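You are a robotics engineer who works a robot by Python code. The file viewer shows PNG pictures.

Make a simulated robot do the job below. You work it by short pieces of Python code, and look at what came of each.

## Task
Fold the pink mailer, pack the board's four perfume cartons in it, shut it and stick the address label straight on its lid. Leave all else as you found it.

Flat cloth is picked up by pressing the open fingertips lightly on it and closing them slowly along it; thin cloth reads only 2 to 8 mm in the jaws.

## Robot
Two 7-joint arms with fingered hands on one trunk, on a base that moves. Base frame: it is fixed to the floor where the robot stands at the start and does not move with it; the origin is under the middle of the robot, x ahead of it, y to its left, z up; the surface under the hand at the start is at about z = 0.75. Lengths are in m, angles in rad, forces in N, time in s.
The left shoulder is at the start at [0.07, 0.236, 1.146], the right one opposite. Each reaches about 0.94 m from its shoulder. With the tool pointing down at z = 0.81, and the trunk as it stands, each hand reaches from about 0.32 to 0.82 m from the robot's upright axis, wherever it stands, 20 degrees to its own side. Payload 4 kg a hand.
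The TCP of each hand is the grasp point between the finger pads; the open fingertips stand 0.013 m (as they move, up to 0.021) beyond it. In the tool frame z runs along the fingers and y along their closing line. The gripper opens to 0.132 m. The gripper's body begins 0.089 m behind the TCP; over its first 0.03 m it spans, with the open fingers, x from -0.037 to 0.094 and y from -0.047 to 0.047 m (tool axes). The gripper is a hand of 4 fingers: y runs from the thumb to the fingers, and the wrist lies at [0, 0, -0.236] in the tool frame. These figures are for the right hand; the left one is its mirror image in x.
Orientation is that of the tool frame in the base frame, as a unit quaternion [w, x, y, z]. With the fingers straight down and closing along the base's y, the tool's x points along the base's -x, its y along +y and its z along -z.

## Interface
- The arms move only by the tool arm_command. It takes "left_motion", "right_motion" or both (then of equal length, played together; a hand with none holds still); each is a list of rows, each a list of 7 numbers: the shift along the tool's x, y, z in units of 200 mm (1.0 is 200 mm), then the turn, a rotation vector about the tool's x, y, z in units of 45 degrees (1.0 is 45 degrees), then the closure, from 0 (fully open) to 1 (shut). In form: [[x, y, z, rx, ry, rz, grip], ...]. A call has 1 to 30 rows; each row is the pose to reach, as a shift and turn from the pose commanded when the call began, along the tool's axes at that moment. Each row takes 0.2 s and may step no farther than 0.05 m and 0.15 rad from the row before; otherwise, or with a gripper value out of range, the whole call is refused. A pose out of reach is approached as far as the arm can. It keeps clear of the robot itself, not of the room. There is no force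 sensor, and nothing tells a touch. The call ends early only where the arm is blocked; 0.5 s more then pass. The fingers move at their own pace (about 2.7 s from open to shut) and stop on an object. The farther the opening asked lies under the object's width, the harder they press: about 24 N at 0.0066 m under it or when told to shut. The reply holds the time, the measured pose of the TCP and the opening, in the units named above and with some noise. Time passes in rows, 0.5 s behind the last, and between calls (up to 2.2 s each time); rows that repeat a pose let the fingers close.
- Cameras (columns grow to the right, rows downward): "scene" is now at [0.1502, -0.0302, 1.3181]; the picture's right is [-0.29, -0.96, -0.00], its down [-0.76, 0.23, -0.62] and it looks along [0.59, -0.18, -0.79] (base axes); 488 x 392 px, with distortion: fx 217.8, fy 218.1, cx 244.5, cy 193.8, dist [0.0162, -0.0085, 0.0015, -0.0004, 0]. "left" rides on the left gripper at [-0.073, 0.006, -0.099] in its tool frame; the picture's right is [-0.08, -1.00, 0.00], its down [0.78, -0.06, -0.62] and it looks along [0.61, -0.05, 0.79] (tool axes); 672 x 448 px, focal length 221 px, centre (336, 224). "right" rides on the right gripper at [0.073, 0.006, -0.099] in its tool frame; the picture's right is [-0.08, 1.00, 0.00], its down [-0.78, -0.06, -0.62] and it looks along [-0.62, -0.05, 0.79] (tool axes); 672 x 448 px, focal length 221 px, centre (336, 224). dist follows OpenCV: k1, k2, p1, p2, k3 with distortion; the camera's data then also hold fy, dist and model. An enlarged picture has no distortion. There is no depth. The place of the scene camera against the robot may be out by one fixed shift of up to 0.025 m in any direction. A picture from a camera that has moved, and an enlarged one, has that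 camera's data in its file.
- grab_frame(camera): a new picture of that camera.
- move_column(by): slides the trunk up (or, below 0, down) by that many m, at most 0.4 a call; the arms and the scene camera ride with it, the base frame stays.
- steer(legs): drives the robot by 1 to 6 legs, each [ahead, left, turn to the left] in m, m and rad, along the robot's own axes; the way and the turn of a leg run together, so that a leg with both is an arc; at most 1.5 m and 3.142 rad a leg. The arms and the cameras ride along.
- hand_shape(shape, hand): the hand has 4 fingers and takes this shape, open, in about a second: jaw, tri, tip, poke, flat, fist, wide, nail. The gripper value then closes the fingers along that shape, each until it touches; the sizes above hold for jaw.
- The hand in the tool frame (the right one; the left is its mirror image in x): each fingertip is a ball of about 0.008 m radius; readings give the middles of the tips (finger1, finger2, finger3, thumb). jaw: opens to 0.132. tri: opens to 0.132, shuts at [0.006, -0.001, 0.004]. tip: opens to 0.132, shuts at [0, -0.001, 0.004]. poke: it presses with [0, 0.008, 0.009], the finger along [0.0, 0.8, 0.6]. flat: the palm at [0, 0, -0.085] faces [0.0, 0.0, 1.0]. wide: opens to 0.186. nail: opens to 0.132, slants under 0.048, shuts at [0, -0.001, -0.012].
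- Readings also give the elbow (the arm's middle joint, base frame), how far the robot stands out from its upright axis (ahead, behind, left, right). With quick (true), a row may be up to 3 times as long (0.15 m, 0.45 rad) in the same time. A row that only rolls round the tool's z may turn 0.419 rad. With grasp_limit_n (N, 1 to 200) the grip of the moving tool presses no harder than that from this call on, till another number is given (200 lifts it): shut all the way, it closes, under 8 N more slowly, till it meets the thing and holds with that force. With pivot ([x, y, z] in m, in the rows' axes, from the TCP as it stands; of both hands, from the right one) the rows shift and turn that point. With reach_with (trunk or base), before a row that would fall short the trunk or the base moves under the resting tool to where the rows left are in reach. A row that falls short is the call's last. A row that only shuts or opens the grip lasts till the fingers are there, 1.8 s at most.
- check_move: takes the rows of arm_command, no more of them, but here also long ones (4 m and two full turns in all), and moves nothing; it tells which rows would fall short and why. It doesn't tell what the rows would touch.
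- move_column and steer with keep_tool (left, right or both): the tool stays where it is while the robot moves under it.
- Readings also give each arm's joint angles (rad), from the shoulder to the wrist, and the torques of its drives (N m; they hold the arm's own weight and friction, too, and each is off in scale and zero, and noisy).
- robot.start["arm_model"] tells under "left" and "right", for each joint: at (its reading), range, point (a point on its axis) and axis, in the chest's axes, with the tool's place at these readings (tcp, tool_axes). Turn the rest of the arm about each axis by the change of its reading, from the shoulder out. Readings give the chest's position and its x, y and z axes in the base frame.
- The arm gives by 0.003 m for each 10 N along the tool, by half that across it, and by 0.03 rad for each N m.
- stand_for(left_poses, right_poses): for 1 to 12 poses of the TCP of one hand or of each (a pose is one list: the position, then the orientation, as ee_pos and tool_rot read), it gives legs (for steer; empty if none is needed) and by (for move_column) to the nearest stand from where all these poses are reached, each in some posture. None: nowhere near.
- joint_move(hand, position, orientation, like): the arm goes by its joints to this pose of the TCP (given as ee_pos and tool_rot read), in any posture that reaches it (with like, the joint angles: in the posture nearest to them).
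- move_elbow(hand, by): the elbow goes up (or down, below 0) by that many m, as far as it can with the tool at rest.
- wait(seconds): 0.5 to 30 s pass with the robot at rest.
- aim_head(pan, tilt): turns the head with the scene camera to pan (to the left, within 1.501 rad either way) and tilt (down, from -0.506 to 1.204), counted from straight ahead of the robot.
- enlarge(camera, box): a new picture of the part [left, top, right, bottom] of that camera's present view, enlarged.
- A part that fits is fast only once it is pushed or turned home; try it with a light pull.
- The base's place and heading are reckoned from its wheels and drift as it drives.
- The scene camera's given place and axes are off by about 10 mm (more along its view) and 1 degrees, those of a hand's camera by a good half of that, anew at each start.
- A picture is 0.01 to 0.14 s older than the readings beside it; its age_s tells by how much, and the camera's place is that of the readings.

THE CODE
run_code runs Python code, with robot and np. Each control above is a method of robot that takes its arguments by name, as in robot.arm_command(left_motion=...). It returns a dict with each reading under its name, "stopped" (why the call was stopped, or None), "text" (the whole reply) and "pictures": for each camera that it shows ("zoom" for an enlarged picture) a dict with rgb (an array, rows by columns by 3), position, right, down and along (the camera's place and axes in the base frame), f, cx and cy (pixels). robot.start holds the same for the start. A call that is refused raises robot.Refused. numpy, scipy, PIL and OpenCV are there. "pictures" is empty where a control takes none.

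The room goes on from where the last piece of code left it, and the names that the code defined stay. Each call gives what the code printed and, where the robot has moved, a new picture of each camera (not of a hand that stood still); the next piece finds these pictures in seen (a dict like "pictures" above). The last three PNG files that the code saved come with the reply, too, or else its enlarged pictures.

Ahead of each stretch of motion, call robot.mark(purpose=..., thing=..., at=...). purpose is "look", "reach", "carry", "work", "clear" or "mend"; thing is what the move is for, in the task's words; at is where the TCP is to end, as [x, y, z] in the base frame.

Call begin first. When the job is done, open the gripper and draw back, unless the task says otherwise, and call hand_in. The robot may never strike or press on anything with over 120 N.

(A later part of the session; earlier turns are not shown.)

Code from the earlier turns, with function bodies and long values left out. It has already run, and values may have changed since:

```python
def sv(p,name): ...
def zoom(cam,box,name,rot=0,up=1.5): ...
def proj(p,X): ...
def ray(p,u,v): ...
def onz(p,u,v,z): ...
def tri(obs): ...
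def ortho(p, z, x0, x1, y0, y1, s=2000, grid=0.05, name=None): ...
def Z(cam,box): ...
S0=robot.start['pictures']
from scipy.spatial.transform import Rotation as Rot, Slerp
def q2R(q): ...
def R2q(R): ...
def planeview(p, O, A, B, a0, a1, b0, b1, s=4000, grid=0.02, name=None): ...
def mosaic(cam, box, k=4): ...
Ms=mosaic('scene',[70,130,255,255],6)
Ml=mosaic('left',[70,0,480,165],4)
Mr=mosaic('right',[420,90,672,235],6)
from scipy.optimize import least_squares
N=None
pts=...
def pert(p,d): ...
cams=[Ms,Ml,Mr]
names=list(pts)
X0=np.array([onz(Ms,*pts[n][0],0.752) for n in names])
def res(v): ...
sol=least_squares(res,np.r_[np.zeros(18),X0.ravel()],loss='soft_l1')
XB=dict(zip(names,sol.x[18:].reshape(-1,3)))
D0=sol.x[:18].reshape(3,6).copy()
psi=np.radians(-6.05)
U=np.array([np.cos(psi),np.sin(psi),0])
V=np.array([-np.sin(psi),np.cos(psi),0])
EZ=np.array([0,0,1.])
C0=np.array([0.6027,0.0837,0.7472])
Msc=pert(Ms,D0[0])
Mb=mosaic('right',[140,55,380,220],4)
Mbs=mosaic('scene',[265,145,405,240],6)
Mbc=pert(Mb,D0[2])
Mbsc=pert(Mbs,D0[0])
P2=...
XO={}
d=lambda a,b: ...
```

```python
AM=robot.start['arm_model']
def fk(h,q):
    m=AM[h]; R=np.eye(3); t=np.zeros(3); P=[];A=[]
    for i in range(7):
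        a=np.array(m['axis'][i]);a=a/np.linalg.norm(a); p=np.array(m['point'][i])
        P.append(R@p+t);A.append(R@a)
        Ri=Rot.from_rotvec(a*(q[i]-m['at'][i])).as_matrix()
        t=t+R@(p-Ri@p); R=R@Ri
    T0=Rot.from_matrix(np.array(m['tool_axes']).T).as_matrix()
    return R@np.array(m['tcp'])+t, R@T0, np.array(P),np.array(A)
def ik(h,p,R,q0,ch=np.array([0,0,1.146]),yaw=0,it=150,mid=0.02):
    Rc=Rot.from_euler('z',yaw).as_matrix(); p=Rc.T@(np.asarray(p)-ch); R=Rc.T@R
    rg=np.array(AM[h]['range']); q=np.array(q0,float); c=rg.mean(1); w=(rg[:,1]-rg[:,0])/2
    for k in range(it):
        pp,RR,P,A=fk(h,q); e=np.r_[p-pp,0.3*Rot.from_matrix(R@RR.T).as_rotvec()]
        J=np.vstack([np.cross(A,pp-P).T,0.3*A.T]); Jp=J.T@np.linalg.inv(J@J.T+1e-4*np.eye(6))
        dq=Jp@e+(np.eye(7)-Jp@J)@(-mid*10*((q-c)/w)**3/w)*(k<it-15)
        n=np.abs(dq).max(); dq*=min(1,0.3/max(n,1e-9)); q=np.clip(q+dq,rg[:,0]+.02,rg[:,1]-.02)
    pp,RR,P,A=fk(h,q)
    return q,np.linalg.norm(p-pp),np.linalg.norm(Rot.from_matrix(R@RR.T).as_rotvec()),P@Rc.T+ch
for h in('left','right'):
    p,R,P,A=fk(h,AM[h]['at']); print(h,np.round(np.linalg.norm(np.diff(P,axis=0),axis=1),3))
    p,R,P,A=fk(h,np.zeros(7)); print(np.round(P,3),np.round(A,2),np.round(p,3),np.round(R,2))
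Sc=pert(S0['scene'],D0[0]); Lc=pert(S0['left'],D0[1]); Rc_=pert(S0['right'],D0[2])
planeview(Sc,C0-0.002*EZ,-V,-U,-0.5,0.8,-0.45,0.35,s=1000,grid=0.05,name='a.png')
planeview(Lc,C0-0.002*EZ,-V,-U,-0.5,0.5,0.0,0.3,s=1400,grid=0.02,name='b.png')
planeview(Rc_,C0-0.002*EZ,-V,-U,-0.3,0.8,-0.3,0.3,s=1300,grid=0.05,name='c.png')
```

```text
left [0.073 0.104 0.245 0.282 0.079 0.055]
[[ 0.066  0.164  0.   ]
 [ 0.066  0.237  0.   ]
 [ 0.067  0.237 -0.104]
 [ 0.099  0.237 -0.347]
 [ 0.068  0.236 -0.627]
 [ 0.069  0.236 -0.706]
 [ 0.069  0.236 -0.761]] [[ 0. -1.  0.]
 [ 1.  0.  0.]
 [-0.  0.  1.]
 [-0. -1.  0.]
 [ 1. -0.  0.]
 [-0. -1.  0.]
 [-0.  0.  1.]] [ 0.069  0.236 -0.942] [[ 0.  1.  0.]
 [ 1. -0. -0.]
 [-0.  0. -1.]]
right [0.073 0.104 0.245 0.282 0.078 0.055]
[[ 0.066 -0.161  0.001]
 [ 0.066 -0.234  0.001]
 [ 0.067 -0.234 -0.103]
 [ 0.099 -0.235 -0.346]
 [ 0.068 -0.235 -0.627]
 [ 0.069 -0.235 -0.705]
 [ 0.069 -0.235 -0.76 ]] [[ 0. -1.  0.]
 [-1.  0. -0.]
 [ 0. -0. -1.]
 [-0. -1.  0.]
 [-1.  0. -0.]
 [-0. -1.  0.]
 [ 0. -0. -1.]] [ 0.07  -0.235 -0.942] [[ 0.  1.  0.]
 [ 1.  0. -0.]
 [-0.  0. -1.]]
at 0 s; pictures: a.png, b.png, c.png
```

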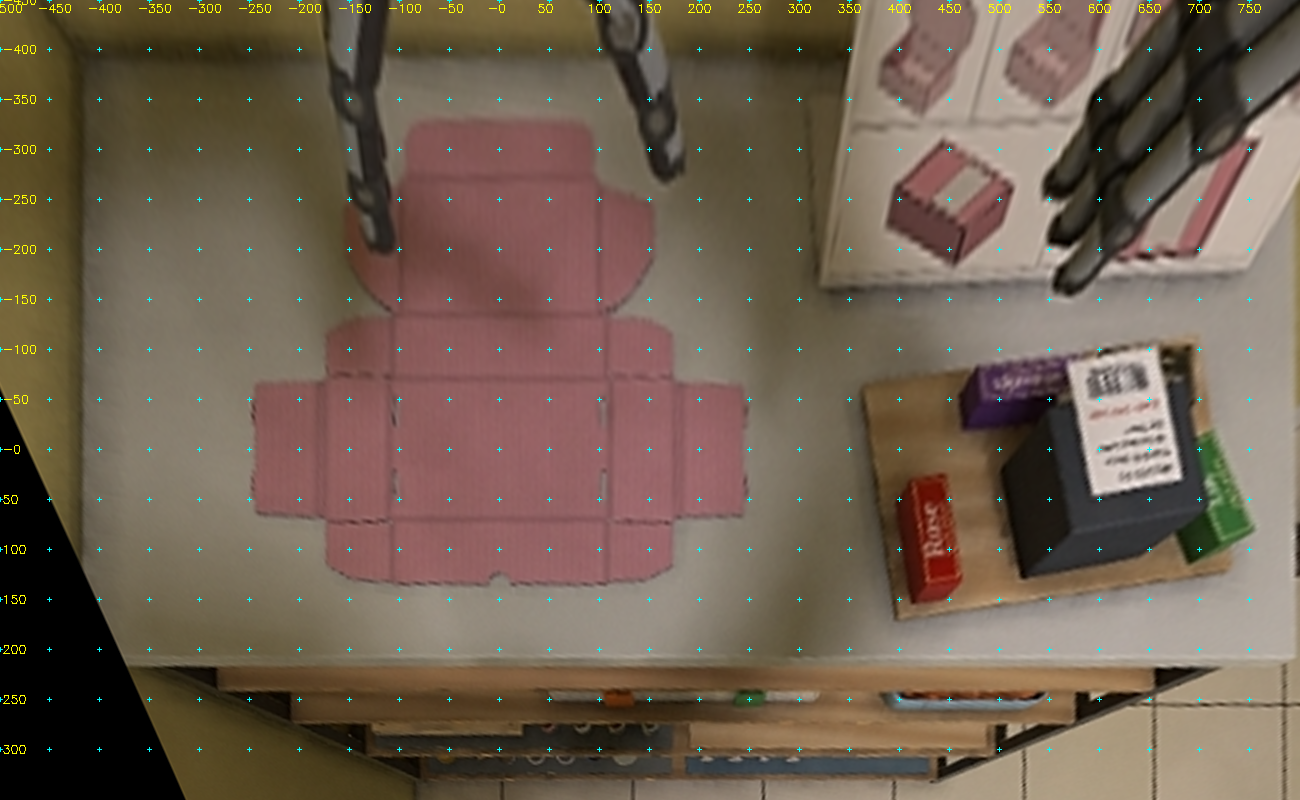

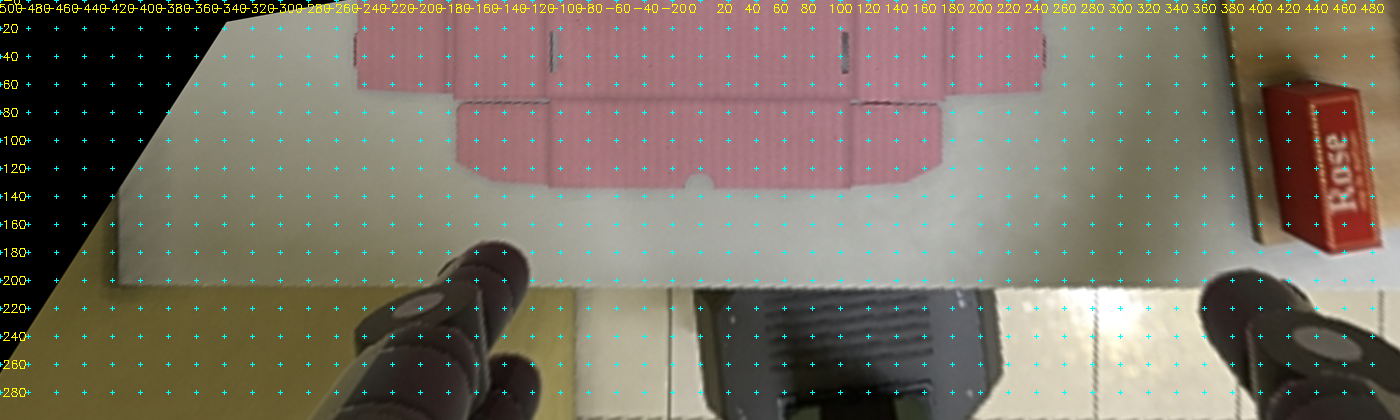

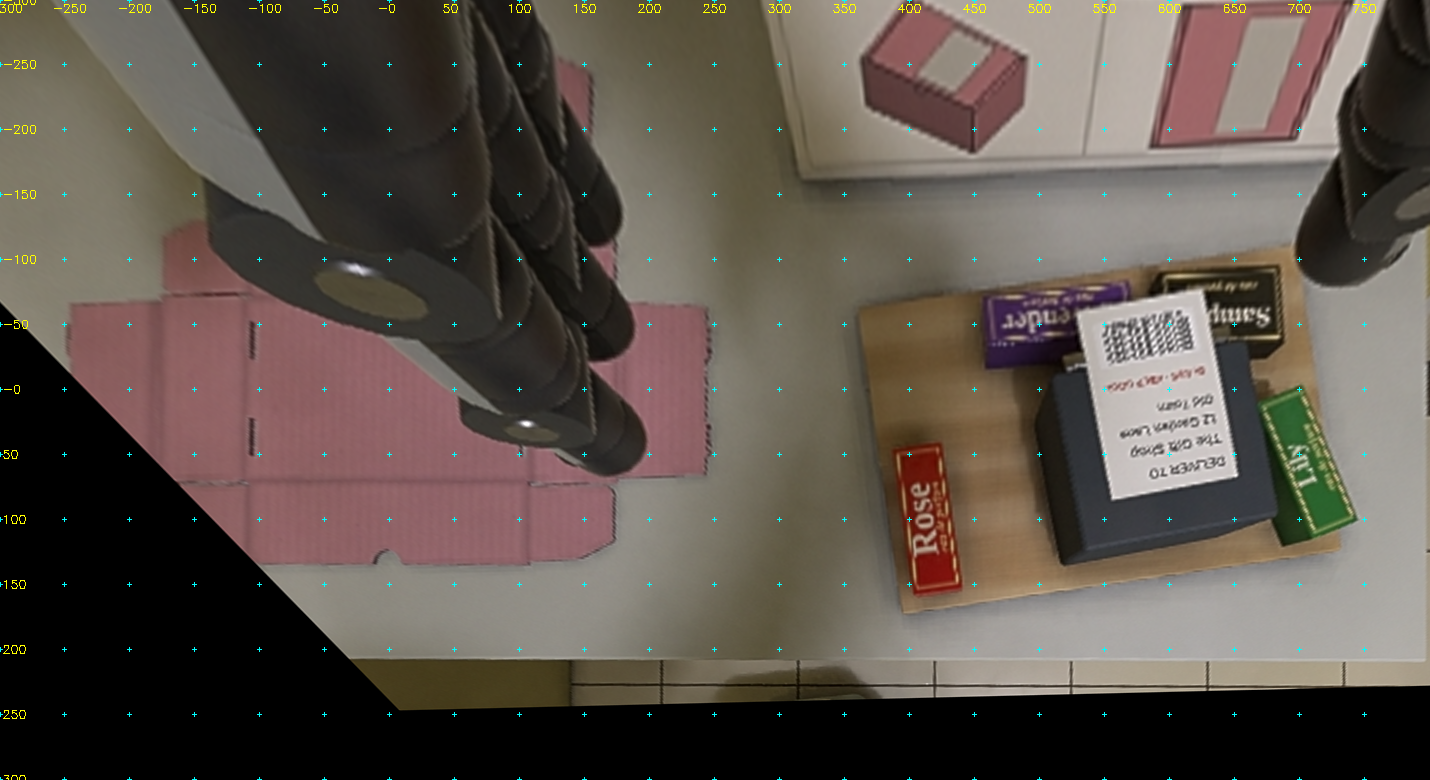

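```python
def unit(a): a=np.asarray(a,float); return a/np.linalg.norm(a)
def TB(): return np.array([U,V,EZ]).T
def ori(z,y):
    # tool z and y given in the box/table frame -> base frame matrix
    z=unit(z); y=np.asarray(y,float); y=unit(y-z*(y@z)); return TB()@np.array([np.cross(y,z),y,z]).T
sd=lambda a:np.sin(np.radians(a)); cd=lambda a:np.cos(np.radians(a))
def test(h,poses,q0,ch):
    q=np.array(q0)
    for n,p,R in poses:
        q,e1,e2,P=ik(h,p,R,q,ch=np.array(ch))
        print('%-10s'%n,np.round(q,2),'err %.3f %.3f'%(e1,e2),'elb',np.round(P[3],2),'wr',np.round(P[5],2))
def bp(B,u,v,z): return B+u*U+v*V+z*EZ
B1=C0-0.205*U; B2=C0-0.165*U
for ch in([-0.11,0,1.146],[-0.11,0,1.22]):
    print(ch)
    test('left',[('hold0',bp(C0,0,.08,.013),ori([0,0,-1],[0,-1,0])),('hold1',bp(B1,0,.08,.013),ori([0,0,-1],[0,-1,0])),('pitch',bp(B2,0,.08,.02),ori([.5,0,-.87],[0,-1,0]))],AM['left']['at'],ch)
    test('right',[('lid0',bp(B1,.18,-.085,.04),ori([.3,.9,-.33],[0,0,1])),('lid60',bp(B2,.12,-.085,.11),ori([.3,.9,-.1],[-.87,0,.5])),('lid115',bp(B2,0,-.085,.11),ori([.1,.9,-.3],[-.9,0,-.42])),
      ('front0',bp(B2,-.115,-.07,.01),ori([.66,.66,-.34],[0,0,1])),('front115',bp(B2,-.05,-.07,.06),ori([.66,.66,-.34],[0,0,1])),
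      ('flap0',bp(B2,-.06,-.25,-.03),ori([.77,0,-.64],[0,1,0])),('flap1',bp(B2,0,-.11,.1),ori([0,0,-1],[0,1,0])),('pinch',bp(B2,0,-.107,.03),ori([0,0,-1],[0,1,0]))],AM['right']['at'],ch)
    test('right',[('lid0f',bp(B1,.18,-.085,.04),ori([.3,.9,-.33],[0,0,-1])),('lid60f',bp(B2,.12,-.085,.11),ori([.3,.9,-.1],[.87,0,-.5])),('lid115f',bp(B2,0,-.085,.11),ori([.1,.9,-.3],[.9,0,.42]))],AM['right']['at'],ch)
for uv in[(275,352),(395,375),(255,365),(240,300)]: print(np.round(onz(S0['left'],*uv,0),2))
zoom('left',[220,170,440,420],'a.png',0,1.5)
```

```text
[-0.11, 0, 1.146]
hold0      [ 1.57 -0.1  -2.55  0.41 -0.94  0.93  0.73] err 0.035 0.090 elb [0.3  0.19 1.12] wr [0.61 0.15 1.  ]
hold1      [ 1.76  0.56 -2.08  1.75 -1.14  0.09  1.06] err 0.000 0.000 elb [0.26 0.4  1.19] wr [0.41 0.18 1.  ]
pitch      [ 1.42  0.81 -1.72  2.01 -1.08 -0.65  0.96] err 0.000 0.000 elb [0.21 0.47 1.1 ] wr [0.33 0.19 0.97]
lid0       [-1.13  2.55  0.43  1.52  0.8   0.06  1.7 ] err 0.278 0.401 elb [ 0.24 -0.42  1.25] wr [ 0.49 -0.29  1.06]
lid60      [-1.13  2.55  0.39  1.58  1.06  0.02  0.61] err 0.250 0.381 elb [ 0.23 -0.42  1.25] wr [ 0.46 -0.28  1.06]
lid115     [-1.13  2.55  0.41  1.85  0.72  0.16 -0.5 ] err 0.114 0.191 elb [ 0.23 -0.42  1.25] wr [ 0.4  -0.23  1.01]
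front0     [-1.13  2.55  0.07  2.2   1.4  -0.26 -2.98] err 0.307 2.008 elb [ 0.23 -0.43  1.24] wr [ 0.28 -0.27  0.99]
front115   [-1.13  2.55  0.05  2.09  1.42 -0.31 -2.98] err 0.271 1.927 elb [ 0.23 -0.43  1.24] wr [ 0.3  -0.29  0.98]
flap0      [-1.13  2.55  0.71  2.44 -1.43 -1.53 -2.98] err 0.275 1.226 elb [ 0.24 -0.41  1.25] wr [ 0.22 -0.23  1.01]
flap1      [-1.    2.55 -0.1   1.62  0.7   0.78 -2.98] err 0.244 1.872 elb [ 0.21 -0.43  1.28] wr [ 0.42 -0.43  1.  ]
pinch      [-1.12  2.55 -0.06  1.62  0.54  0.67 -2.98] err 0.261 1.983 elb [ 0.23 -0.43  1.24] wr [ 0.4  -0.42  0.94]
lid0f      [-1.13  2.55  0.43  1.52  0.8   0.06 -1.44] err 0.278 0.401 elb [ 0.24 -0.42  1.25] wr [ 0.49 -0.29  1.06]
lid60f     [-1.13  2.55  0.39  1.58  1.06  0.02 -2.54] err 0.250 0.381 elb [ 0.23 -0.42  1.25] wr [ 0.46 -0.28  1.06]
lid115f    [-1.13  2.55  0.13  1.77  1.14  0.14 -2.98] err 0.176 0.578 elb [ 0.23 -0.43  1.24] wr [ 0.39 -0.32  0.99]
[-0.11, 0, 1.22]
hold0      [ 1.43 -0.12 -2.55  0.32 -0.65  1.01  0.97] err 0.099 0.280 elb [0.29 0.18 1.15] wr [0.61 0.13 1.01]
hold1      [ 1.54  0.55 -2.01  1.62 -1.12 -0.05  0.96] err 0.000 0.000 elb [0.27 0.4  1.2 ] wr [0.41 0.18 1.  ]
pitch      [ 1.02  0.81 -1.44  1.89 -0.96 -0.81  0.63] err 0.000 0.000 elb [0.18 0.47 1.09] wr [0.33 0.19 0.97]
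lid0       [-1.13  2.55  0.38  1.5   0.93 -0.    1.62] err 0.372 0.537 elb [ 0.23 -0.42  1.32] wr [ 0.48 -0.3   1.13]
lid60      [-1.13  2.55  0.35  1.56  1.18 -0.02  0.5 ] err 0.346 0.533 elb [ 0.23 -0.42  1.32] wr [ 0.46 -0.3   1.13]
lid115     [-1.13  2.55  0.36  1.78  0.84  0.13 -0.58] err 0.214 0.351 elb [ 0.23 -0.42  1.32] wr [ 0.42 -0.26  1.09]
front0     [-1.13  2.55  0.04  2.09  1.45 -0.16 -2.98] err 0.386 1.917 elb [ 0.23 -0.43  1.32] wr [ 0.3  -0.29  1.06]
front115   [-1.13  2.55  0.03  1.99  1.45 -0.23 -2.98] err 0.347 1.835 elb [ 0.23 -0.43  1.32] wr [ 0.33 -0.31  1.06]
flap0      [-1.13  2.55  0.54  2.36 -1.35 -1.8  -2.98] err 0.369 1.276 elb [ 0.24 -0.42  1.32] wr [ 0.22 -0.27  1.05]
flap1      [-1.13  2.55 -0.06  1.63  0.53  0.66 -2.98] err 0.260 1.990 elb [ 0.23 -0.43  1.32] wr [ 0.4  -0.42  1.01]
pinch      [-1.13  2.55 -0.15  1.57  0.7   0.51 -2.98] err 0.300 2.005 elb [ 0.23 -0.43  1.31] wr [ 0.4  -0.45  1.01]
lid0f      [-1.13  2.55  0.37  1.5   0.93 -0.   -1.52] err 0.372 0.537 elb [ 0.23 -0.42  1.32] wr [ 0.48 -0.3   1.13]
lid60f     [-1.13  2.55  0.34  1.56  1.19 -0.02 -2.64] err 0.346 0.533 elb [ 0.23 -0.42  1.32] wr [ 0.46 -0.3   1.13]
lid115f    [-1.13  2.55  0.1   1.68  1.27  0.14 -2.98] err 0.275 0.552 elb [ 0.23 -0.43  1.32] wr [ 0.41 -0.34  1.07]
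[-2.26  0.51  0.  ]
[-2.89 -1.1   0.  ]
[-2.68  0.8   0.  ]
[-1.2   0.72  0.  ]
at 0 s; pictures: a.png
```

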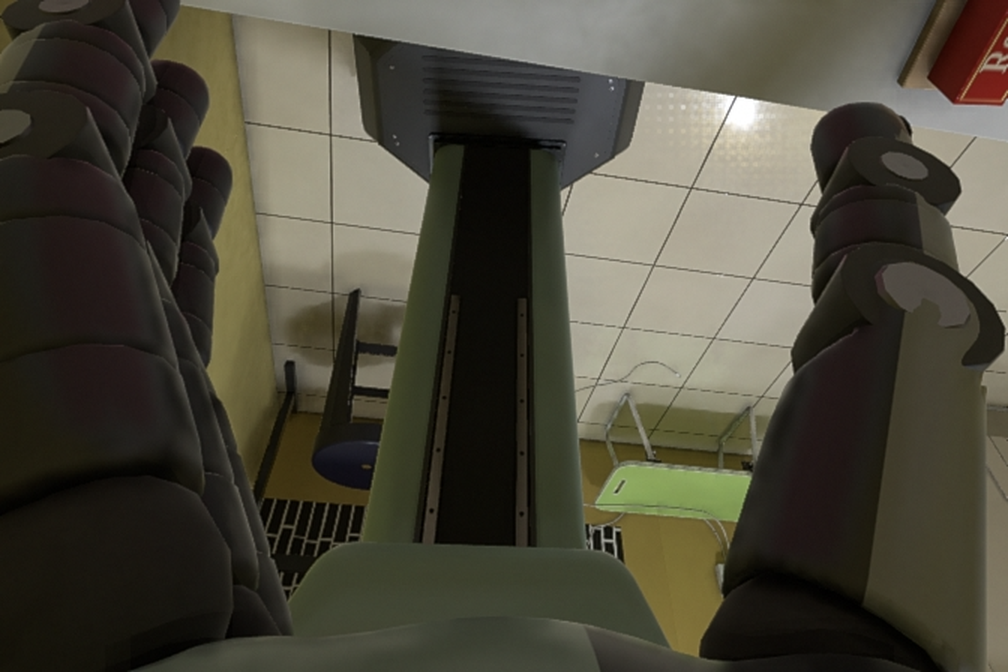

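```python
qR0=[0.6,0.6,-0.8,1.5,0,0,0]
for ch in([0,0,1.146],[0,0,1.22]):
    print(ch)
    test('left',[('hold0',bp(C0,0,.08,.013),ori([0,0,-1],[0,-1,0])),('hold1',bp(B1,0,.08,.013),ori([0,0,-1],[0,-1,0])),('pitch',bp(B2,0,.08,.02),ori([.5,0,-.87],[0,-1,0])),
      ('flap0',bp(B2,-.06,.15,-.03),ori([.77,0,-.64],[0,-1,0])),('pinch',bp(B2,0,.0,.03),ori([0,0,-1],[0,-1,0]))],AM['left']['at'],ch)
    test('right',[('lid0',bp(B1,.18,-.085,.04),ori([.3,.9,-.33],[0,0,1])),('lid60',bp(B2,.12,-.085,.11),ori([.3,.9,-.1],[-.87,0,.5])),('lid115',bp(B2,0,-.085,.11),ori([.1,.9,-.3],[-.9,0,-.42])),
      ('front0',bp(B2,-.115,-.07,.01),ori([.66,.66,-.34],[0,0,1])),('front115',bp(B2,-.05,-.07,.06),ori([.66,.66,-.34],[0,0,1])),
      ('flap0',bp(B2,-.06,-.25,-.03),ori([.77,0,-.64],[0,1,0])),('flap1',bp(B2,0,-.11,.1),ori([0,0,-1],[0,1,0])),('pinch',bp(B2,0,-.107,.03),ori([0,0,-1],[0,1,0]))],qR0,ch)
    test('right',[('lid0f',bp(B1,.18,-.085,.04),ori([.3,.9,-.33],[0,0,-1])),('lid60f',bp(B2,.12,-.085,.11),ori([.3,.9,-.1],[.87,0,-.5])),('lid115f',bp(B2,0,-.085,.11),ori([.1,.9,-.3],[.9,0,.42])),('ear',bp(B2,0,-.15,.04),ori([0,.7,-.7],[1,0,0])),('front0',bp(B2,-.115,-.07,.01),ori([.66,.66,-.34],[0,0,1])),('flap0',bp(B2,-.06,-.25,-.03),ori([.77,0,-.64],[0,1,0]))],qR0,ch)
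```

```text
[0, 0, 1.146]
hold0      [ 1.71  0.34 -2.1   1.29 -1.14  0.25  0.86] err 0.000 0.000 elb [0.4  0.33 1.18] wr [0.61 0.16 1.  ]
hold1      [ 1.77  0.68 -2.09  2.15 -1.16 -0.07  1.31] err 0.000 0.000 elb [0.35 0.44 1.19] wr [0.41 0.18 1.  ]
pitch      [ 1.56  0.83 -1.96  2.36 -1.16 -0.8   1.32] err 0.000 0.000 elb [0.32 0.47 1.13] wr [0.33 0.19 0.97]
flap0      [-0.09  1.23 -1.13  2.38  0.78 -0.78 -0.89] err 0.000 0.000 elb [0.07 0.55 1.  ] wr [0.21 0.28 0.87]
pinch      [ 0.22  0.01 -0.42  2.07  0.15 -1.99 -1.38] err 0.071 0.299 elb [0.17 0.23 0.81] wr [0.44 0.1  1.02]
lid0       [ 0.53  0.71 -0.9   1.74 -0.49  0.05  0.77] err 0.000 0.000 elb [ 0.23 -0.44  0.92] wr [ 0.48 -0.2   0.86]
lid60      [ 0.45  0.78 -0.86  1.87 -0.31  0.17 -0.26] err 0.000 0.000 elb [ 0.2  -0.46  0.92] wr [ 0.45 -0.21  0.88]
lid115     [ 0.51  0.94 -0.94  2.17 -0.5   0.04 -1.12] err 0.000 0.000 elb [ 0.19 -0.5   0.96] wr [ 0.38 -0.2   0.93]
front0     [-0.24  0.63 -1.23  2.29  0.64 -0.37 -0.05] err 0.000 0.000 elb [ 0.01 -0.42  0.85] wr [ 0.14 -0.1   0.84]
front115   [-0.07  0.64 -1.14  2.37  0.52 -0.6   0.08] err 0.000 0.000 elb [ 0.06 -0.42  0.85] wr [ 0.21 -0.1   0.89]
flap0      [-0.62  0.19 -0.76  2.37  1.06 -0.58 -2.  ] err 0.000 0.000 elb [-0.12 -0.28  0.85] wr [ 0.17 -0.12  0.87]
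flap1      [ 0.1  -0.38 -0.75  2.42  1.45 -0.33 -2.98] err 0.255 1.372 elb [ 0.12 -0.09  0.84] wr [ 0.31 -0.08  1.07]
pinch      [ 0.16 -0.38 -0.56  2.24  1.45 -0.42 -2.98] err 0.300 1.247 elb [ 0.14 -0.09  0.84] wr [ 0.36 -0.09  1.04]
lid0f      [ 0.81  0.82 -1.34  1.76 -0.2   0.1  -2.2 ] err 0.000 0.000 elb [ 0.26 -0.47  0.97] wr [ 0.48 -0.2   0.86]
lid60f     [ 1.3   0.84 -2.09  1.86  0.49  0.14 -2.98] err 0.000 0.026 elb [ 0.31 -0.47  1.07] wr [ 0.45 -0.21  0.88]
lid115f    [ 1.92  0.62 -2.55  2.17  0.63  0.11 -2.98] err 0.130 0.769 elb [ 0.35 -0.42  1.22] wr [ 0.41 -0.16  1.01]
ear        [ 1.98  0.66 -2.55  2.15  0.07  0.09 -2.98] err 0.072 0.345 elb [ 0.34 -0.43  1.24] wr [ 0.42 -0.19  0.99]
front0     [ 1.19  0.04 -2.37  2.25 -1.27 -1.99 -2.98] err 0.008 0.071 elb [ 0.38 -0.23  1.  ] wr [ 0.14 -0.1   0.84]
flap0      [-0.55  0.26 -0.84  2.36  1.17 -0.6  -1.98] err 0.000 0.000 elb [-0.09 -0.3   0.84] wr [ 0.17 -0.12  0.87]
[0, 0, 1.22]
hold0      [ 1.51  0.32 -2.    1.15 -1.14  0.12  0.76] err 0.000 0.000 elb [0.4  0.32 1.19] wr [0.61 0.16 1.  ]
hold1      [ 1.53  0.68 -2.04  2.02 -1.14 -0.23  1.19] err 0.000 0.000 elb [0.35 0.43 1.19] wr [0.41 0.18 1.  ]
pitch      [ 0.92  0.92 -1.49  2.2  -1.02 -1.    0.82] err 0.000 0.000 elb [0.26 0.49 1.08] wr [0.33 0.19 0.97]
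flap0      [-0.13  1.09 -1.13  2.16  0.73 -0.65 -0.86] err 0.000 0.000 elb [0.06 0.53 1.04] wr [0.21 0.28 0.87]
pinch      [ 0.14  0.08 -0.49  1.95  0.28 -1.99 -1.45] err 0.016 0.068 elb [0.14 0.25 0.88] wr [0.44 0.1  1.01]
lid0       [ 0.47  0.64 -0.93  1.55 -0.44  0.15  0.62] err 0.000 0.000 elb [ 0.22 -0.42  0.97] wr [ 0.48 -0.2   0.86]
lid60      [ 0.4   0.71 -0.91  1.69 -0.27  0.29 -0.39] err 0.000 0.000 elb [ 0.19 -0.44  0.97] wr [ 0.45 -0.21  0.88]
lid115     [ 0.43  0.88 -1.01  2.01 -0.44  0.11 -1.31] err 0.000 0.000 elb [ 0.18 -0.49  1.01] wr [ 0.38 -0.2   0.93]
front0     [-0.23  0.6  -1.22  2.05  0.59 -0.21  0.07] err 0.000 0.000 elb [ 0.01 -0.41  0.92] wr [ 0.14 -0.1   0.84]
front115   [-0.08  0.64 -1.17  2.16  0.5  -0.4   0.17] err 0.000 0.000 elb [ 0.06 -0.42  0.92] wr [ 0.21 -0.1   0.89]
flap0      [-0.53  0.32 -0.81  2.13  1.   -0.53 -1.66] err 0.000 0.000 elb [-0.09 -0.32  0.92] wr [ 0.17 -0.12  0.87]
flap1      [ 0.15 -0.38 -0.55  2.25  1.45 -0.42 -2.98] err 0.301 1.242 elb [ 0.14 -0.09  0.91] wr [ 0.36 -0.09  1.12]
pinch      [ 0.23 -0.38 -0.32  2.01  1.45 -0.57 -2.98] err 0.330 1.029 elb [ 0.17 -0.1   0.92] wr [ 0.43 -0.12  1.07]
lid0f      [ 0.78  0.74 -1.46  1.57 -0.06  0.2  -2.26] err 0.000 0.000 elb [ 0.27 -0.44  1.03] wr [ 0.48 -0.2   0.86]
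lid60f     [ 1.21  0.71 -2.2   1.66  0.66  0.2  -2.98] err 0.000 0.015 elb [ 0.32 -0.44  1.1 ] wr [ 0.45 -0.21  0.88]
lid115f    [ 1.76  0.51 -2.55  2.01  0.78  0.17 -2.98] err 0.178 0.813 elb [ 0.38 -0.39  1.26] wr [ 0.43 -0.14  1.03]
ear        [ 1.81  0.56 -2.55  2.01  0.22  0.08 -2.98] err 0.115 0.411 elb [ 0.37 -0.41  1.27] wr [ 0.43 -0.17  1.01]
front0     [ 1.11 -0.12 -2.55  1.99 -1.29 -1.99 -2.8 ] err 0.004 0.036 elb [ 0.36 -0.18  1.05] wr [ 0.14 -0.09  0.84]
flap0      [-0.35 -0.38 -2.52  0.05 -1.45 -1.99 -0.81] err 0.374 2.832 elb [-0.07 -0.09  0.93] wr [-0.2  -0.05  0.66]
at 0 s; pictures: none, as the robot has not moved
```

```python
def rv(a,th):
    K=np.array([[0,-a[2],a[1]],[a[2],0,-a[0]],[-a[1],a[0],0]]); return np.eye(3)+np.sin(th)*K+(1-np.cos(th))*K@K
_AM={h:dict(a=np.array([unit(a) for a in AM[h]['axis']]),p=np.array(AM[h]['point']),at=np.array(AM[h]['at']),tcp=np.array(AM[h]['tcp']),T0=Rot.from_matrix(np.array(AM[h]['tool_axes']).T).as_matrix()) for h in AM}
def fk(h,q):
    m=_AM[h]; R=np.eye(3); t=np.zeros(3); P=[];A=[]
    for i in range(7):
        a=m['a'][i]; p=m['p'][i]; P.append(R@p+t);A.append(R@a)
        Ri=rv(a,q[i]-m['at'][i]); t=t+R@(p-Ri@p); R=R@Ri
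    return R@m['tcp']+t, R@m['T0'], np.array(P),np.array(A)
def test(h,poses,q0,ch,n=8,yaw=0):
    q=np.array(q0); prev=None; ch=np.array(ch)
    for nm,p,R in poses:
        worst=0
        if prev is not None:
            w=Rot.from_matrix(R@prev[1].T).as_rotvec()
            for t in np.linspace(0,1,n+1)[1:-1]:
                q,e1,e2,P=ik(h,prev[0]*(1-t)+p*t,Rot.from_rotvec(w*t).as_matrix()@prev[1],q,ch=ch,it=30,yaw=yaw); worst=max(worst,e1)
        q,e1,e2,P=ik(h,p,R,q,ch=ch,it=80,yaw=yaw); prev=(p,R)
        print('%-9s'%nm,np.round(q,2),'err %.3f %.2f w%.3f'%(e1,e2,worst),'elb',np.round(P[3],2))
    return q
for ch in([0,0,1.25],[0,0,1.33]):
    print(ch)
    test('left',[('hold0',bp(C0,0,.08,.013),ori([0,0,-1],[0,-1,0])),('hold1',bp(B1,0,.08,.013),ori([0,0,-1],[0,-1,0])),('pitch',bp(B2,0,.08,.02),ori([.5,0,-.87],[0,-1,0])),
      ('flap0',bp(B2,-.06,.15,-.03),ori([.77,0,-.64],[0,-1,0])),('pinch',bp(B2,0,.0,.03),ori([0,0,-1],[0,-1,0]))],AM['left']['at'],ch)
    test('right',[('lid0',bp(B1,.18,-.085,.04),ori([.3,.9,-.33],[0,0,1])),('lid60',bp(B2,.12,-.085,.11),ori([.3,.9,-.1],[-.87,0,.5])),('lid115',bp(B2,0,-.085,.11),ori([.1,.9,-.3],[-.9,0,-.42])),
      ('front0',bp(B2,-.115,-.07,.01),ori([.66,.66,-.34],[0,0,1])),('front115',bp(B2,-.05,-.07,.06),ori([.66,.66,-.34],[0,0,1])),
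      ('flap0',bp(B2,-.06,-.25,-.03),ori([.77,0,-.64],[0,1,0])),('flap1',bp(B2,0,-.11,.1),ori([0,0,-1],[0,1,0])),('pinch',bp(B2,0,-.107,.03),ori([0,0,-1],[0,1,0]))],qR0,ch)
    test('right',[('flap0',bp(B2,-.06,-.25,-.03),ori([.77,0,-.64],[0,1,0])),('flap1',bp(B2,0,-.11,.1),ori([0,0,-1],[0,1,0])),('pinch',bp(B2,0,-.107,.03),ori([0,0,-1],[0,1,0]))],[0.5,0.8,-1,1.8,0,-1,1.5],ch)
```

```text
[0, 0, 1.25]
hold0     [ 1.42  0.31 -1.93  1.06 -1.15  0.07  0.69] err 0.000 0.00 w0.000 elb [0.4  0.31 1.19]
hold1     [ 1.42  0.68 -2.    1.96 -1.13 -0.29  1.13] err 0.000 0.00 w0.000 elb [0.35 0.43 1.2 ]
pitch     [ 0.71  0.93 -1.35  2.14 -0.83 -1.04  0.54] err 0.000 0.00 w0.000 elb [0.22 0.5  1.08]
flap0     [-0.13  1.04 -1.13  2.06  0.71 -0.59 -0.84] err 0.000 0.00 w0.000 elb [0.05 0.52 1.05]
pinch     [ 1.51  0.41 -2.03  1.82 -1.11 -0.16  1.28] err 0.000 0.00 w0.000 elb [0.4  0.35 1.22]
lid0      [ 0.45  0.59 -0.93  1.46 -0.44  0.2   0.55] err 0.000 0.00 w0.000 elb [ 0.22 -0.41  0.99]
lid60     [ 0.39  0.68 -0.94  1.61 -0.25  0.34 -0.43] err 0.000 0.00 w0.000 elb [ 0.19 -0.43  0.99]
lid115    [ 0.41  0.85 -1.04  1.93 -0.41  0.14 -1.37] err 0.000 0.00 w0.000 elb [ 0.18 -0.48  1.03]
front0    [-0.25  0.57 -1.19  1.96  0.55 -0.14  0.1 ] err 0.000 0.00 w0.000 elb [ 0.   -0.4   0.95]
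front115  [-0.09  0.62 -1.17  2.07  0.49 -0.33  0.2 ] err 0.000 0.00 w0.000 elb [ 0.05 -0.41  0.95]
flap0     [-0.49  0.35 -0.84  2.03  0.98 -0.51 -1.55] err 0.000 0.00 w0.000 elb [-0.07 -0.33  0.95]
flap1     [ 0.18 -0.38 -0.46  2.17  1.45 -0.47 -2.98] err 0.317 1.17 w0.269 elb [ 0.15 -0.09  0.94]
pinch     [ 0.35 -0.38 -0.24  1.61  1.45 -0.86 -2.98] err 0.271 0.71 w0.332 elb [ 0.21 -0.1   0.96]
flap0     [-0.47  0.38 -0.87  2.03  1.02 -0.52 -1.53] err 0.000 0.00 w0.000 elb [-0.06 -0.34  0.94]
flap1     [ 0.18 -0.38 -0.46  2.17  1.45 -0.47 -2.98] err 0.317 1.17 w0.269 elb [ 0.15 -0.09  0.94]
pinch     [ 0.35 -0.38 -0.24  1.61  1.45 -0.86 -2.98] err 0.271 0.71 w0.332 elb [ 0.21 -0.1   0.96]
[0, 0, 1.33]
hold0     [ 1.2   0.21 -1.77  0.75 -1.12 -0.05  0.46] err 0.000 0.00 w0.000 elb [0.39 0.28 1.2 ]
hold1     [ 1.13  0.67 -1.83  1.75 -1.09 -0.43  0.92] err 0.000 0.00 w0.000 elb [0.33 0.43 1.2 ]
pitch     [ 0.4   0.87 -1.23  1.95 -0.29 -1.01 -0.06] err 0.000 0.00 w0.000 elb [0.17 0.48 1.11]
flap0     [-0.15  0.88 -1.1   1.77  0.65 -0.44 -0.8 ] err 0.000 0.00 w0.000 elb [0.05 0.49 1.09]
pinch     [ 0.01 -0.03 -0.29  1.72 -0.16 -1.74 -1.22] err 0.000 0.00 w0.000 elb [0.1  0.22 0.98]
lid0      [ 0.46  0.47 -0.99  1.15 -0.4   0.36  0.42] err 0.000 0.00 w0.000 elb [ 0.22 -0.37  1.05]
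lid60     [ 0.39  0.57 -1.01  1.34 -0.21  0.51 -0.53] err 0.000 0.00 w0.000 elb [ 0.2  -0.4   1.05]
lid115    [ 0.39  0.77 -1.14  1.7  -0.34  0.26 -1.5 ] err 0.000 0.00 w0.000 elb [ 0.18 -0.45  1.09]
front0    [-0.25  0.47 -1.12  1.66  0.48  0.05  0.17] err 0.000 0.00 w0.000 elb [-0.   -0.37  1.01]
front115  [-0.1   0.54 -1.15  1.8   0.45 -0.13  0.26] err 0.000 0.00 w0.000 elb [ 0.05 -0.39  1.02]
flap0     [-0.38  0.37 -0.92  1.74  0.93 -0.43 -1.28] err 0.000 0.00 w0.000 elb [-0.04 -0.34  1.01]
flap1     [ 0.19  0.02 -0.73  1.77  0.4  -1.93 -1.13] err 0.000 0.00 w0.000 elb [ 0.16 -0.22  0.99]
pinch     [ 0.11 -0.03 -0.65  1.61  0.3  -1.73 -1.11] err 0.000 0.00 w0.000 elb [ 0.13 -0.2   0.99]
flap0     [-0.31  0.42 -1.02  1.73  1.   -0.48 -1.23] err 0.000 0.00 w0.000 elb [-0.02 -0.35  1.01]
flap1     [ 0.19  0.02 -0.73  1.77  0.4  -1.93 -1.13] err 0.000 0.00 w0.000 elb [ 0.16 -0.22  0.99]
pinch     [ 0.11 -0.03 -0.65  1.61  0.3  -1.73 -1.11] err 0.000 0.00 w0.000 elb [ 0.13 -0.2   0.99]
at 0 s; pictures: none, as the robot has not moved
```

```python
LAST={}; cmd={}; LOG=[]
def upd(r):
    for k,v in r.items():
        if k not in('pictures','text','arm_model'): LAST[k]=v
    return r
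upd(robot.start)
def meas(h): return np.array(LAST[h+'_ee_pos']),q2R(LAST[h+'_tool_rot'])
def sync(h,g=None):
    p,R=meas(h); cmd[h]=[p,R,cmd[h][2] if g is None else g]
sync('left',0.);sync('right',0.)
def ang(R1,R2): return np.linalg.norm(Rot.from_matrix(R2@R1.T).as_rotvec())
def dense(h,wps,v,w,start=None):
    # wps: (p,R,g[,v]) ; returns knots with their cost in rows
    K=[tuple(start or cmd[h])]; c=[0.]
    for wp in wps:
        p,R,g=wp[:3]; vv=wp[3] if len(wp)>3 else v
        p0,R0,g0=K[-1]
        p=p0 if p is None else np.asarray(p,float); R=R0 if R is None else R; g=g0 if g is None else g
        c.append(c[-1]+max(np.linalg.norm(p-p0)/vv,ang(R0,R)/w,abs(g-g0)/0.075,1e-3)); K.append((p,R,g))
    return K,np.array(c)
def at(K,c,s):
    i=min(max(np.searchsorted(c,s)-1,0),len(K)-2); t=np.clip((s-c[i])/(c[i+1]-c[i]),0,1)
    (p0,R0,g0),(p1,R1,g1)=K[i],K[i+1]
    return p0+(p1-p0)*t,Rot.from_rotvec(Rot.from_matrix(R1@R0.T).as_rotvec()*t).as_matrix()@R0,g0+(g1-g0)*t
def prof(n):
    sp=np.ones(n)
    if n>=4: sp[0]=sp[-1]=0.5
    return np.cumsum(sp)/sp.sum()
def plan(left=None,right=None,v=0.035,w=0.135,n=None):
    D={h:dense(h,x,v,w) for h,x in(('left',left),('right',right)) if x}
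    m=max(c[-1] for K,c in D.values()); n=n or max(1,int(np.ceil(m-1e-6))); 
    if n>=3: n+=1
    return {h:[at(K,c,s*c[-1]) for s in prof(n)] for h,(K,c) in D.items()}
def rows(h,P,base=None):
    p0,R0,_=base or cmd[h]
    return [[float(x) for x in np.r_[R0.T@(p-p0)/0.2,Rot.from_matrix(R0.T@R).as_rotvec()/(np.pi/4),np.clip(g,0,1)]] for p,R,g in P]
def play(T,**kw):
    n=len(next(iter(T.values()))); k=int(np.ceil(n/30)); cuts=np.linspace(0,n,k+1).round().astype(int)
    for a,b in zip(cuts[:-1],cuts[1:]):
        r=upd(robot.arm_command(**{h+'_motion':rows(h,P[a:b]) for h,P in T.items()},**kw))
        for h,P in T.items(): cmd[h]=list(P[b-1])
        LOG.append({k_:v_ for k_,v_ in r.items() if k_!='pictures'})
        if r['stopped']: print('STOPPED:',r['stopped']); print(r['text']); break
    return r
def go(left=None,right=None,v=0.035,w=0.135,n=None,**kw): return play(plan(left,right,v,w,n),**kw)
def chk(left=None,right=None):
    T={h:x for h,x in(('left',left),('right',right)) if x}
    m=max(len(x) for x in T.values()); A={}
    for h,x in T.items():
        K,c=dense(h,x,1,1); K=K[1:]+[K[-1]]*(m-len(x)); A[h+'_motion']=rows(h,K)
    r=robot.check_move(**A); print(r['text']); return r
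def tf(X,B=None): return TB().T@(np.asarray(X)-(C0 if B is None else B))
def tips(h):
    p,R=meas(h); return p+np.array(LAST[h+'_fingertips'])@R.T
def rep(B=None,hs=('left','right')):
    for h in hs:
        p,R=meas(h); e=p-cmd[h][0]
        print(h,'t=%.1f'%LAST['time'],'tcp',np.round(tf(p,B)*1000,1),'err',np.round(TB().T@e*1000,1),'rot',np.round(np.degrees(TB().T@Rot.from_matrix(R@cmd[h][1].T).as_rotvec()),2),'w',LAST[h+'_grip_width'],'elb',np.round(LAST[h+'_elbow'],3),'q',np.round(LAST[h+'_joint angles'],2))
        print('   tips(tool)',np.round(np.array(LAST[h+'_fingertips'])*1000,1).tolist()); print('   tips(box)',np.round(np.array([tf(x,B) for x in tips(h)])*1000,1).tolist(),'tq',LAST[h+'_joint torques'])
g=robot.grab_frame(camera='left'); print(g.keys(),g['text'])
Rd_L=ori([0,0,-1],[0,-1,0])
robot.mark(purpose='reach',thing='pink mailer',at=[float(x) for x in bp(C0,0,.08,.05)])
r=upd(robot.move_column(by=0.18,keep_tool='left')); print(r['text'])
```

```text
dict_keys(['stopped', 'text', 'taken', 'pictures']) taken
time: 3.3
left_ee_pos: [0.5305, -0.0021, 1.0241]
left_tool_rot: [-0.001, -0.001, 1.0, 0.0]
left_grip_width: 0.1319
left_shape: jaw
left_fingertips: [[-0.0235, 0.0741, 0.0051], [-0.0001, 0.0741, 0.0049], [0.0229, 0.0737, 0.0053], [0.0007, -0.0765, 0.0043]]
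left_joint angles: [1.868, 0.12, -1.951, 1.541, -1.236, 0.304, -1.726]
left_joint torques: [24.63, 3.14, 9.8, -1.55, -0.12, 0.11, 0.31]
left_elbow: [0.4078, 0.2486, 1.4163]
right_ee_pos: [0.4493, -0.3355, 1.2276]
right_tool_rot: [-0.001, 0.0, 1.0, 0.001]
right_grip_width: 0.1318
right_shape: jaw
right_fingertips: [[0.0225, 0.0732, 0.0052], [-0.0005, 0.0742, 0.0054], [-0.0237, 0.0744, 0.0051], [0.0007, -0.0748, 0.005]]
right_joint angles: [-0.229, 2.487, 0.377, 2.025, -1.086, 0.773, 0.948]
right_joint torques: [11.86, 7.85, 4.99, -5.8, -0.16, 0.07, -0.1]
right_elbow: [0.1611, -0.4374, 1.5949]
trunk travel left (down, up): [-0.805, 0.135]
robot x, y, heading: [-0.0035, -0.0018, -0.0]
stands out: [0.632, 0.288, 0.317, 0.522]
chest position: [0.0045, -0.0006, 1.3248]
chest axes: [[1.0, 0.0, -0.0034], [0.0, 1.0, 0.0012], [0.0034, -0.0012, 1.0]]
head pan, tilt: [-0.29, 0.904]
at 3 s; pictures: scene, right
```

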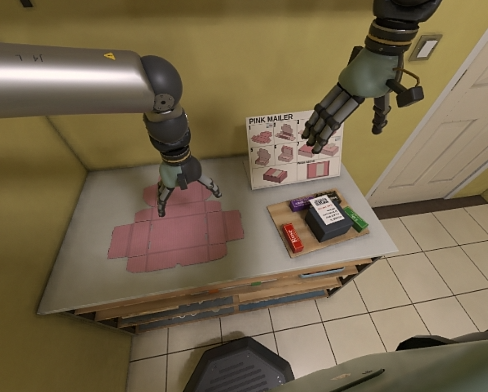

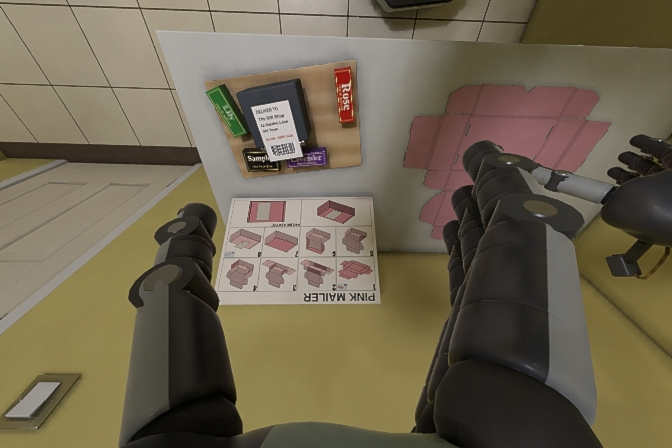

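```python
sync('left');sync('right')
zoom('right',[205,235,300,305],'a.png',180)
zoom('right',[222,192,312,237],'b.png',180)
S1={k:v for k,v in seen.items()}
Mb1=mosaic('right',[195,55,370,180],6); sv(Mb1,'c.png')
hp=bp(C0,0,.08,.05)
chk(left=[(hp,Rd_L,0)])
print(robot.joint_move.__doc__)
```

```text
every row is in reach
left fingertips at the last pose, as now bent (base frame): [[0.58, 0.093, 0.794], [0.603, 0.091, 0.794], [0.626, 0.088, 0.794], [0.619, 0.24, 0.795]]
None
at 3 s; pictures: scene, a.png, b.png, c.png
```

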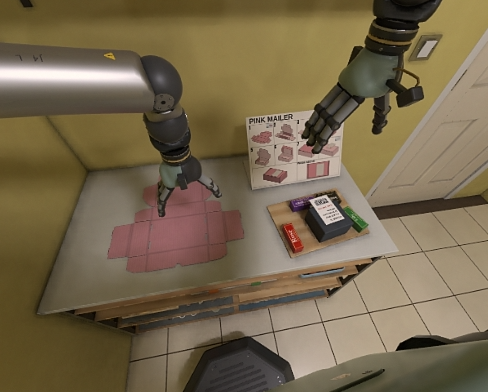

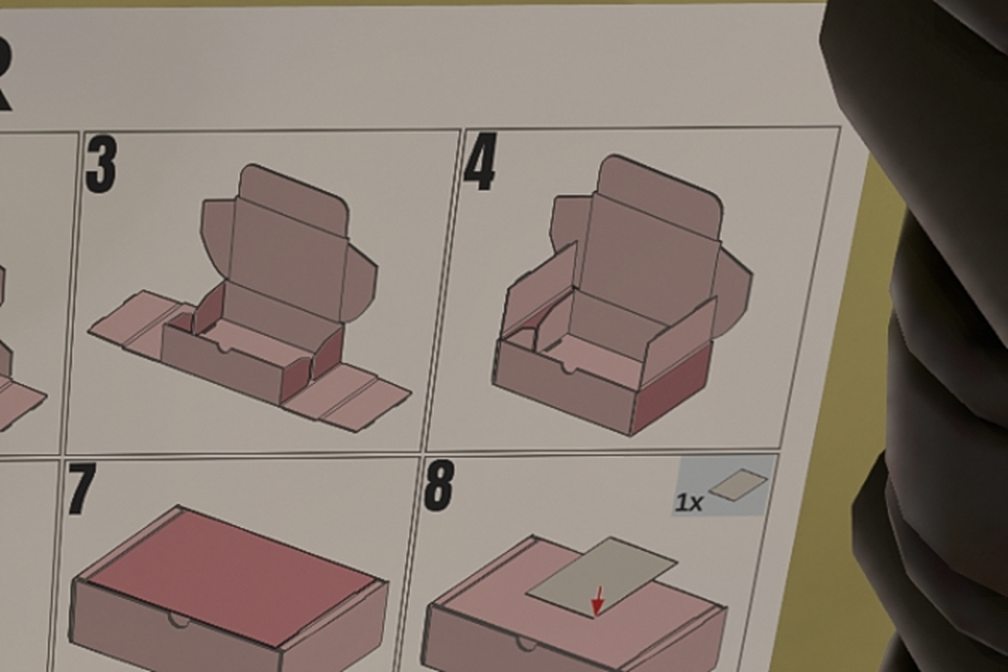

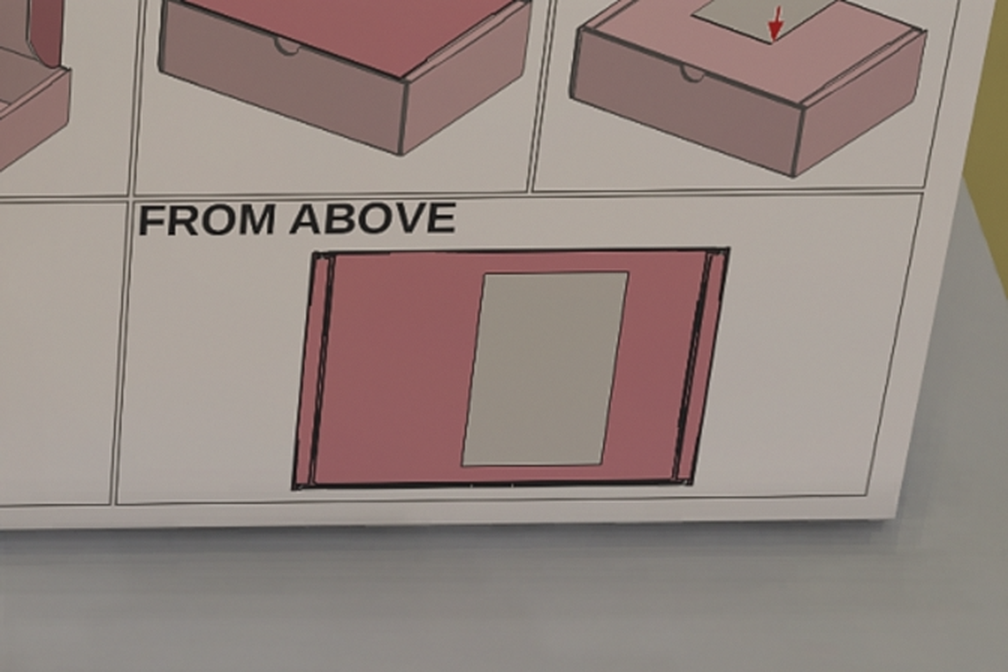

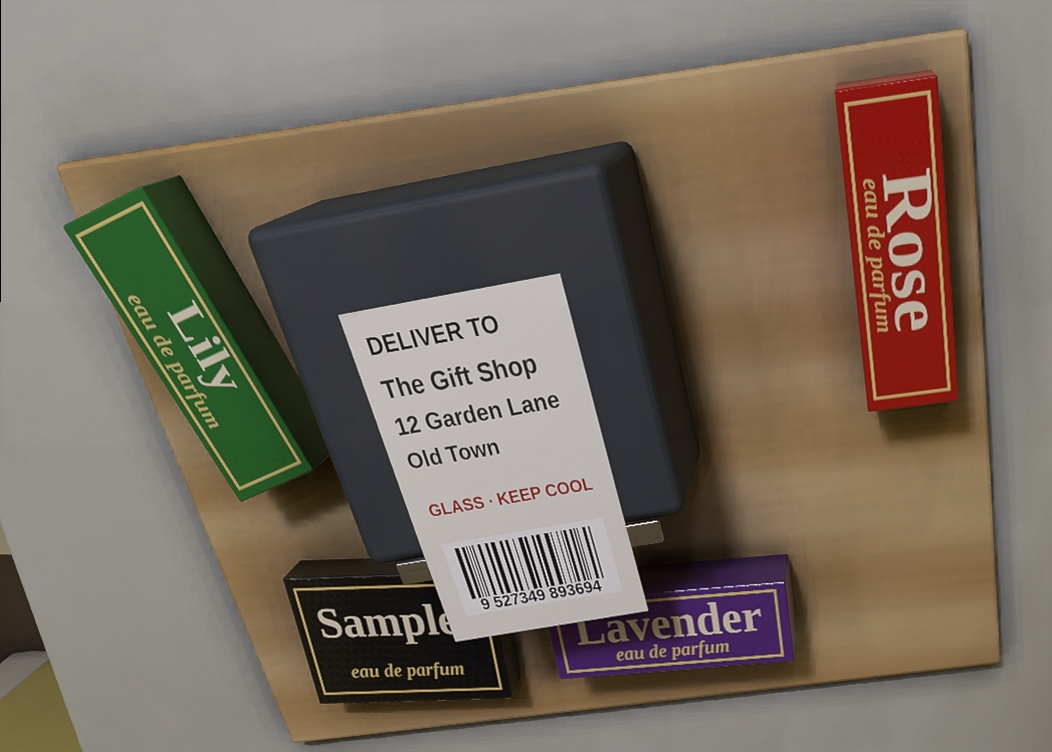

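```python
robot.mark(purpose='reach',thing='pink mailer',at=[float(x) for x in bp(C0,0,.08,.035)])
r=go(left=[(bp(C0,0,.08,.035),Rd_L,0)])
rep(hs=['left']); print(LAST['chest position'],LAST['stands out'])
```

```text
left t=9.1 tcp [-0.  80.9 37. ] err [-0.   0.9  2. ] rot [ 0.   -0.   -0.02] w 0.1319 elb [0.395 0.307 1.212] q [ 1.26  0.3  -1.76  0.94 -1.17 -0.08  0.54]
   tips(tool) [[-23.5, 74.1, 5.1], [-0.1, 74.1, 4.9], [22.9, 73.7, 5.3], [0.7, -76.5, 4.3]]
   tips(box) [[-23.6, 6.9, 31.9], [-0.2, 6.8, 32.1], [22.8, 7.2, 31.7], [0.7, 157.4, 32.7]] tq [26.63, 1.54, 8.52, 1.48, -0.09, 0.04, 0.26]
[0.004, -0.0025, 1.3231] [0.673, 0.288, 0.385, 0.52]
at 9 s; pictures: scene, left
```

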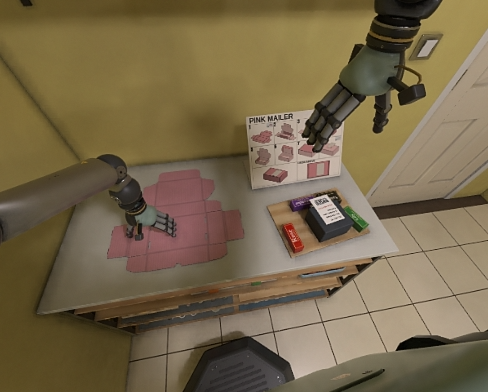

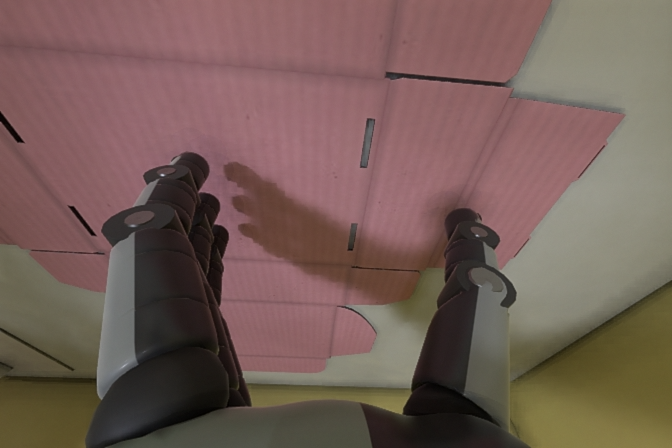

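```python
PL1=meas('left'); Ml1=mosaic('left',[0,0,672,300],2.5); sv(Ml1,'a.png'); print(Ml1['rgb'].shape,Ml1['cx'],Ml1['cy'],Ml1['f'])
zl1=Z('left',[150,140,250,240]); sv(zl1,'b.png'); zl2=Z('left',[420,190,510,250]); sv(zl2,'c.png')
for z_ in(zl1,zl2): print(z_['rgb'].shape,np.round(proj(z_,tips('left')),1))
```

```text
(750, 1681, 3) 840.9 560.6152394775037 552.2
(448, 672, 3) [[ 281.6   93.1]
 [ 344.6  274.8]
 [ 398.5  413.9]
 [1520.7  354.9]]
(448, 672, 3) [[-1733.3  -218.1]
 [-1628.4    84.8]
 [-1538.5   316.6]
 [  331.8   218.2]]
at 9 s; pictures: a.png, b.png, c.png
```

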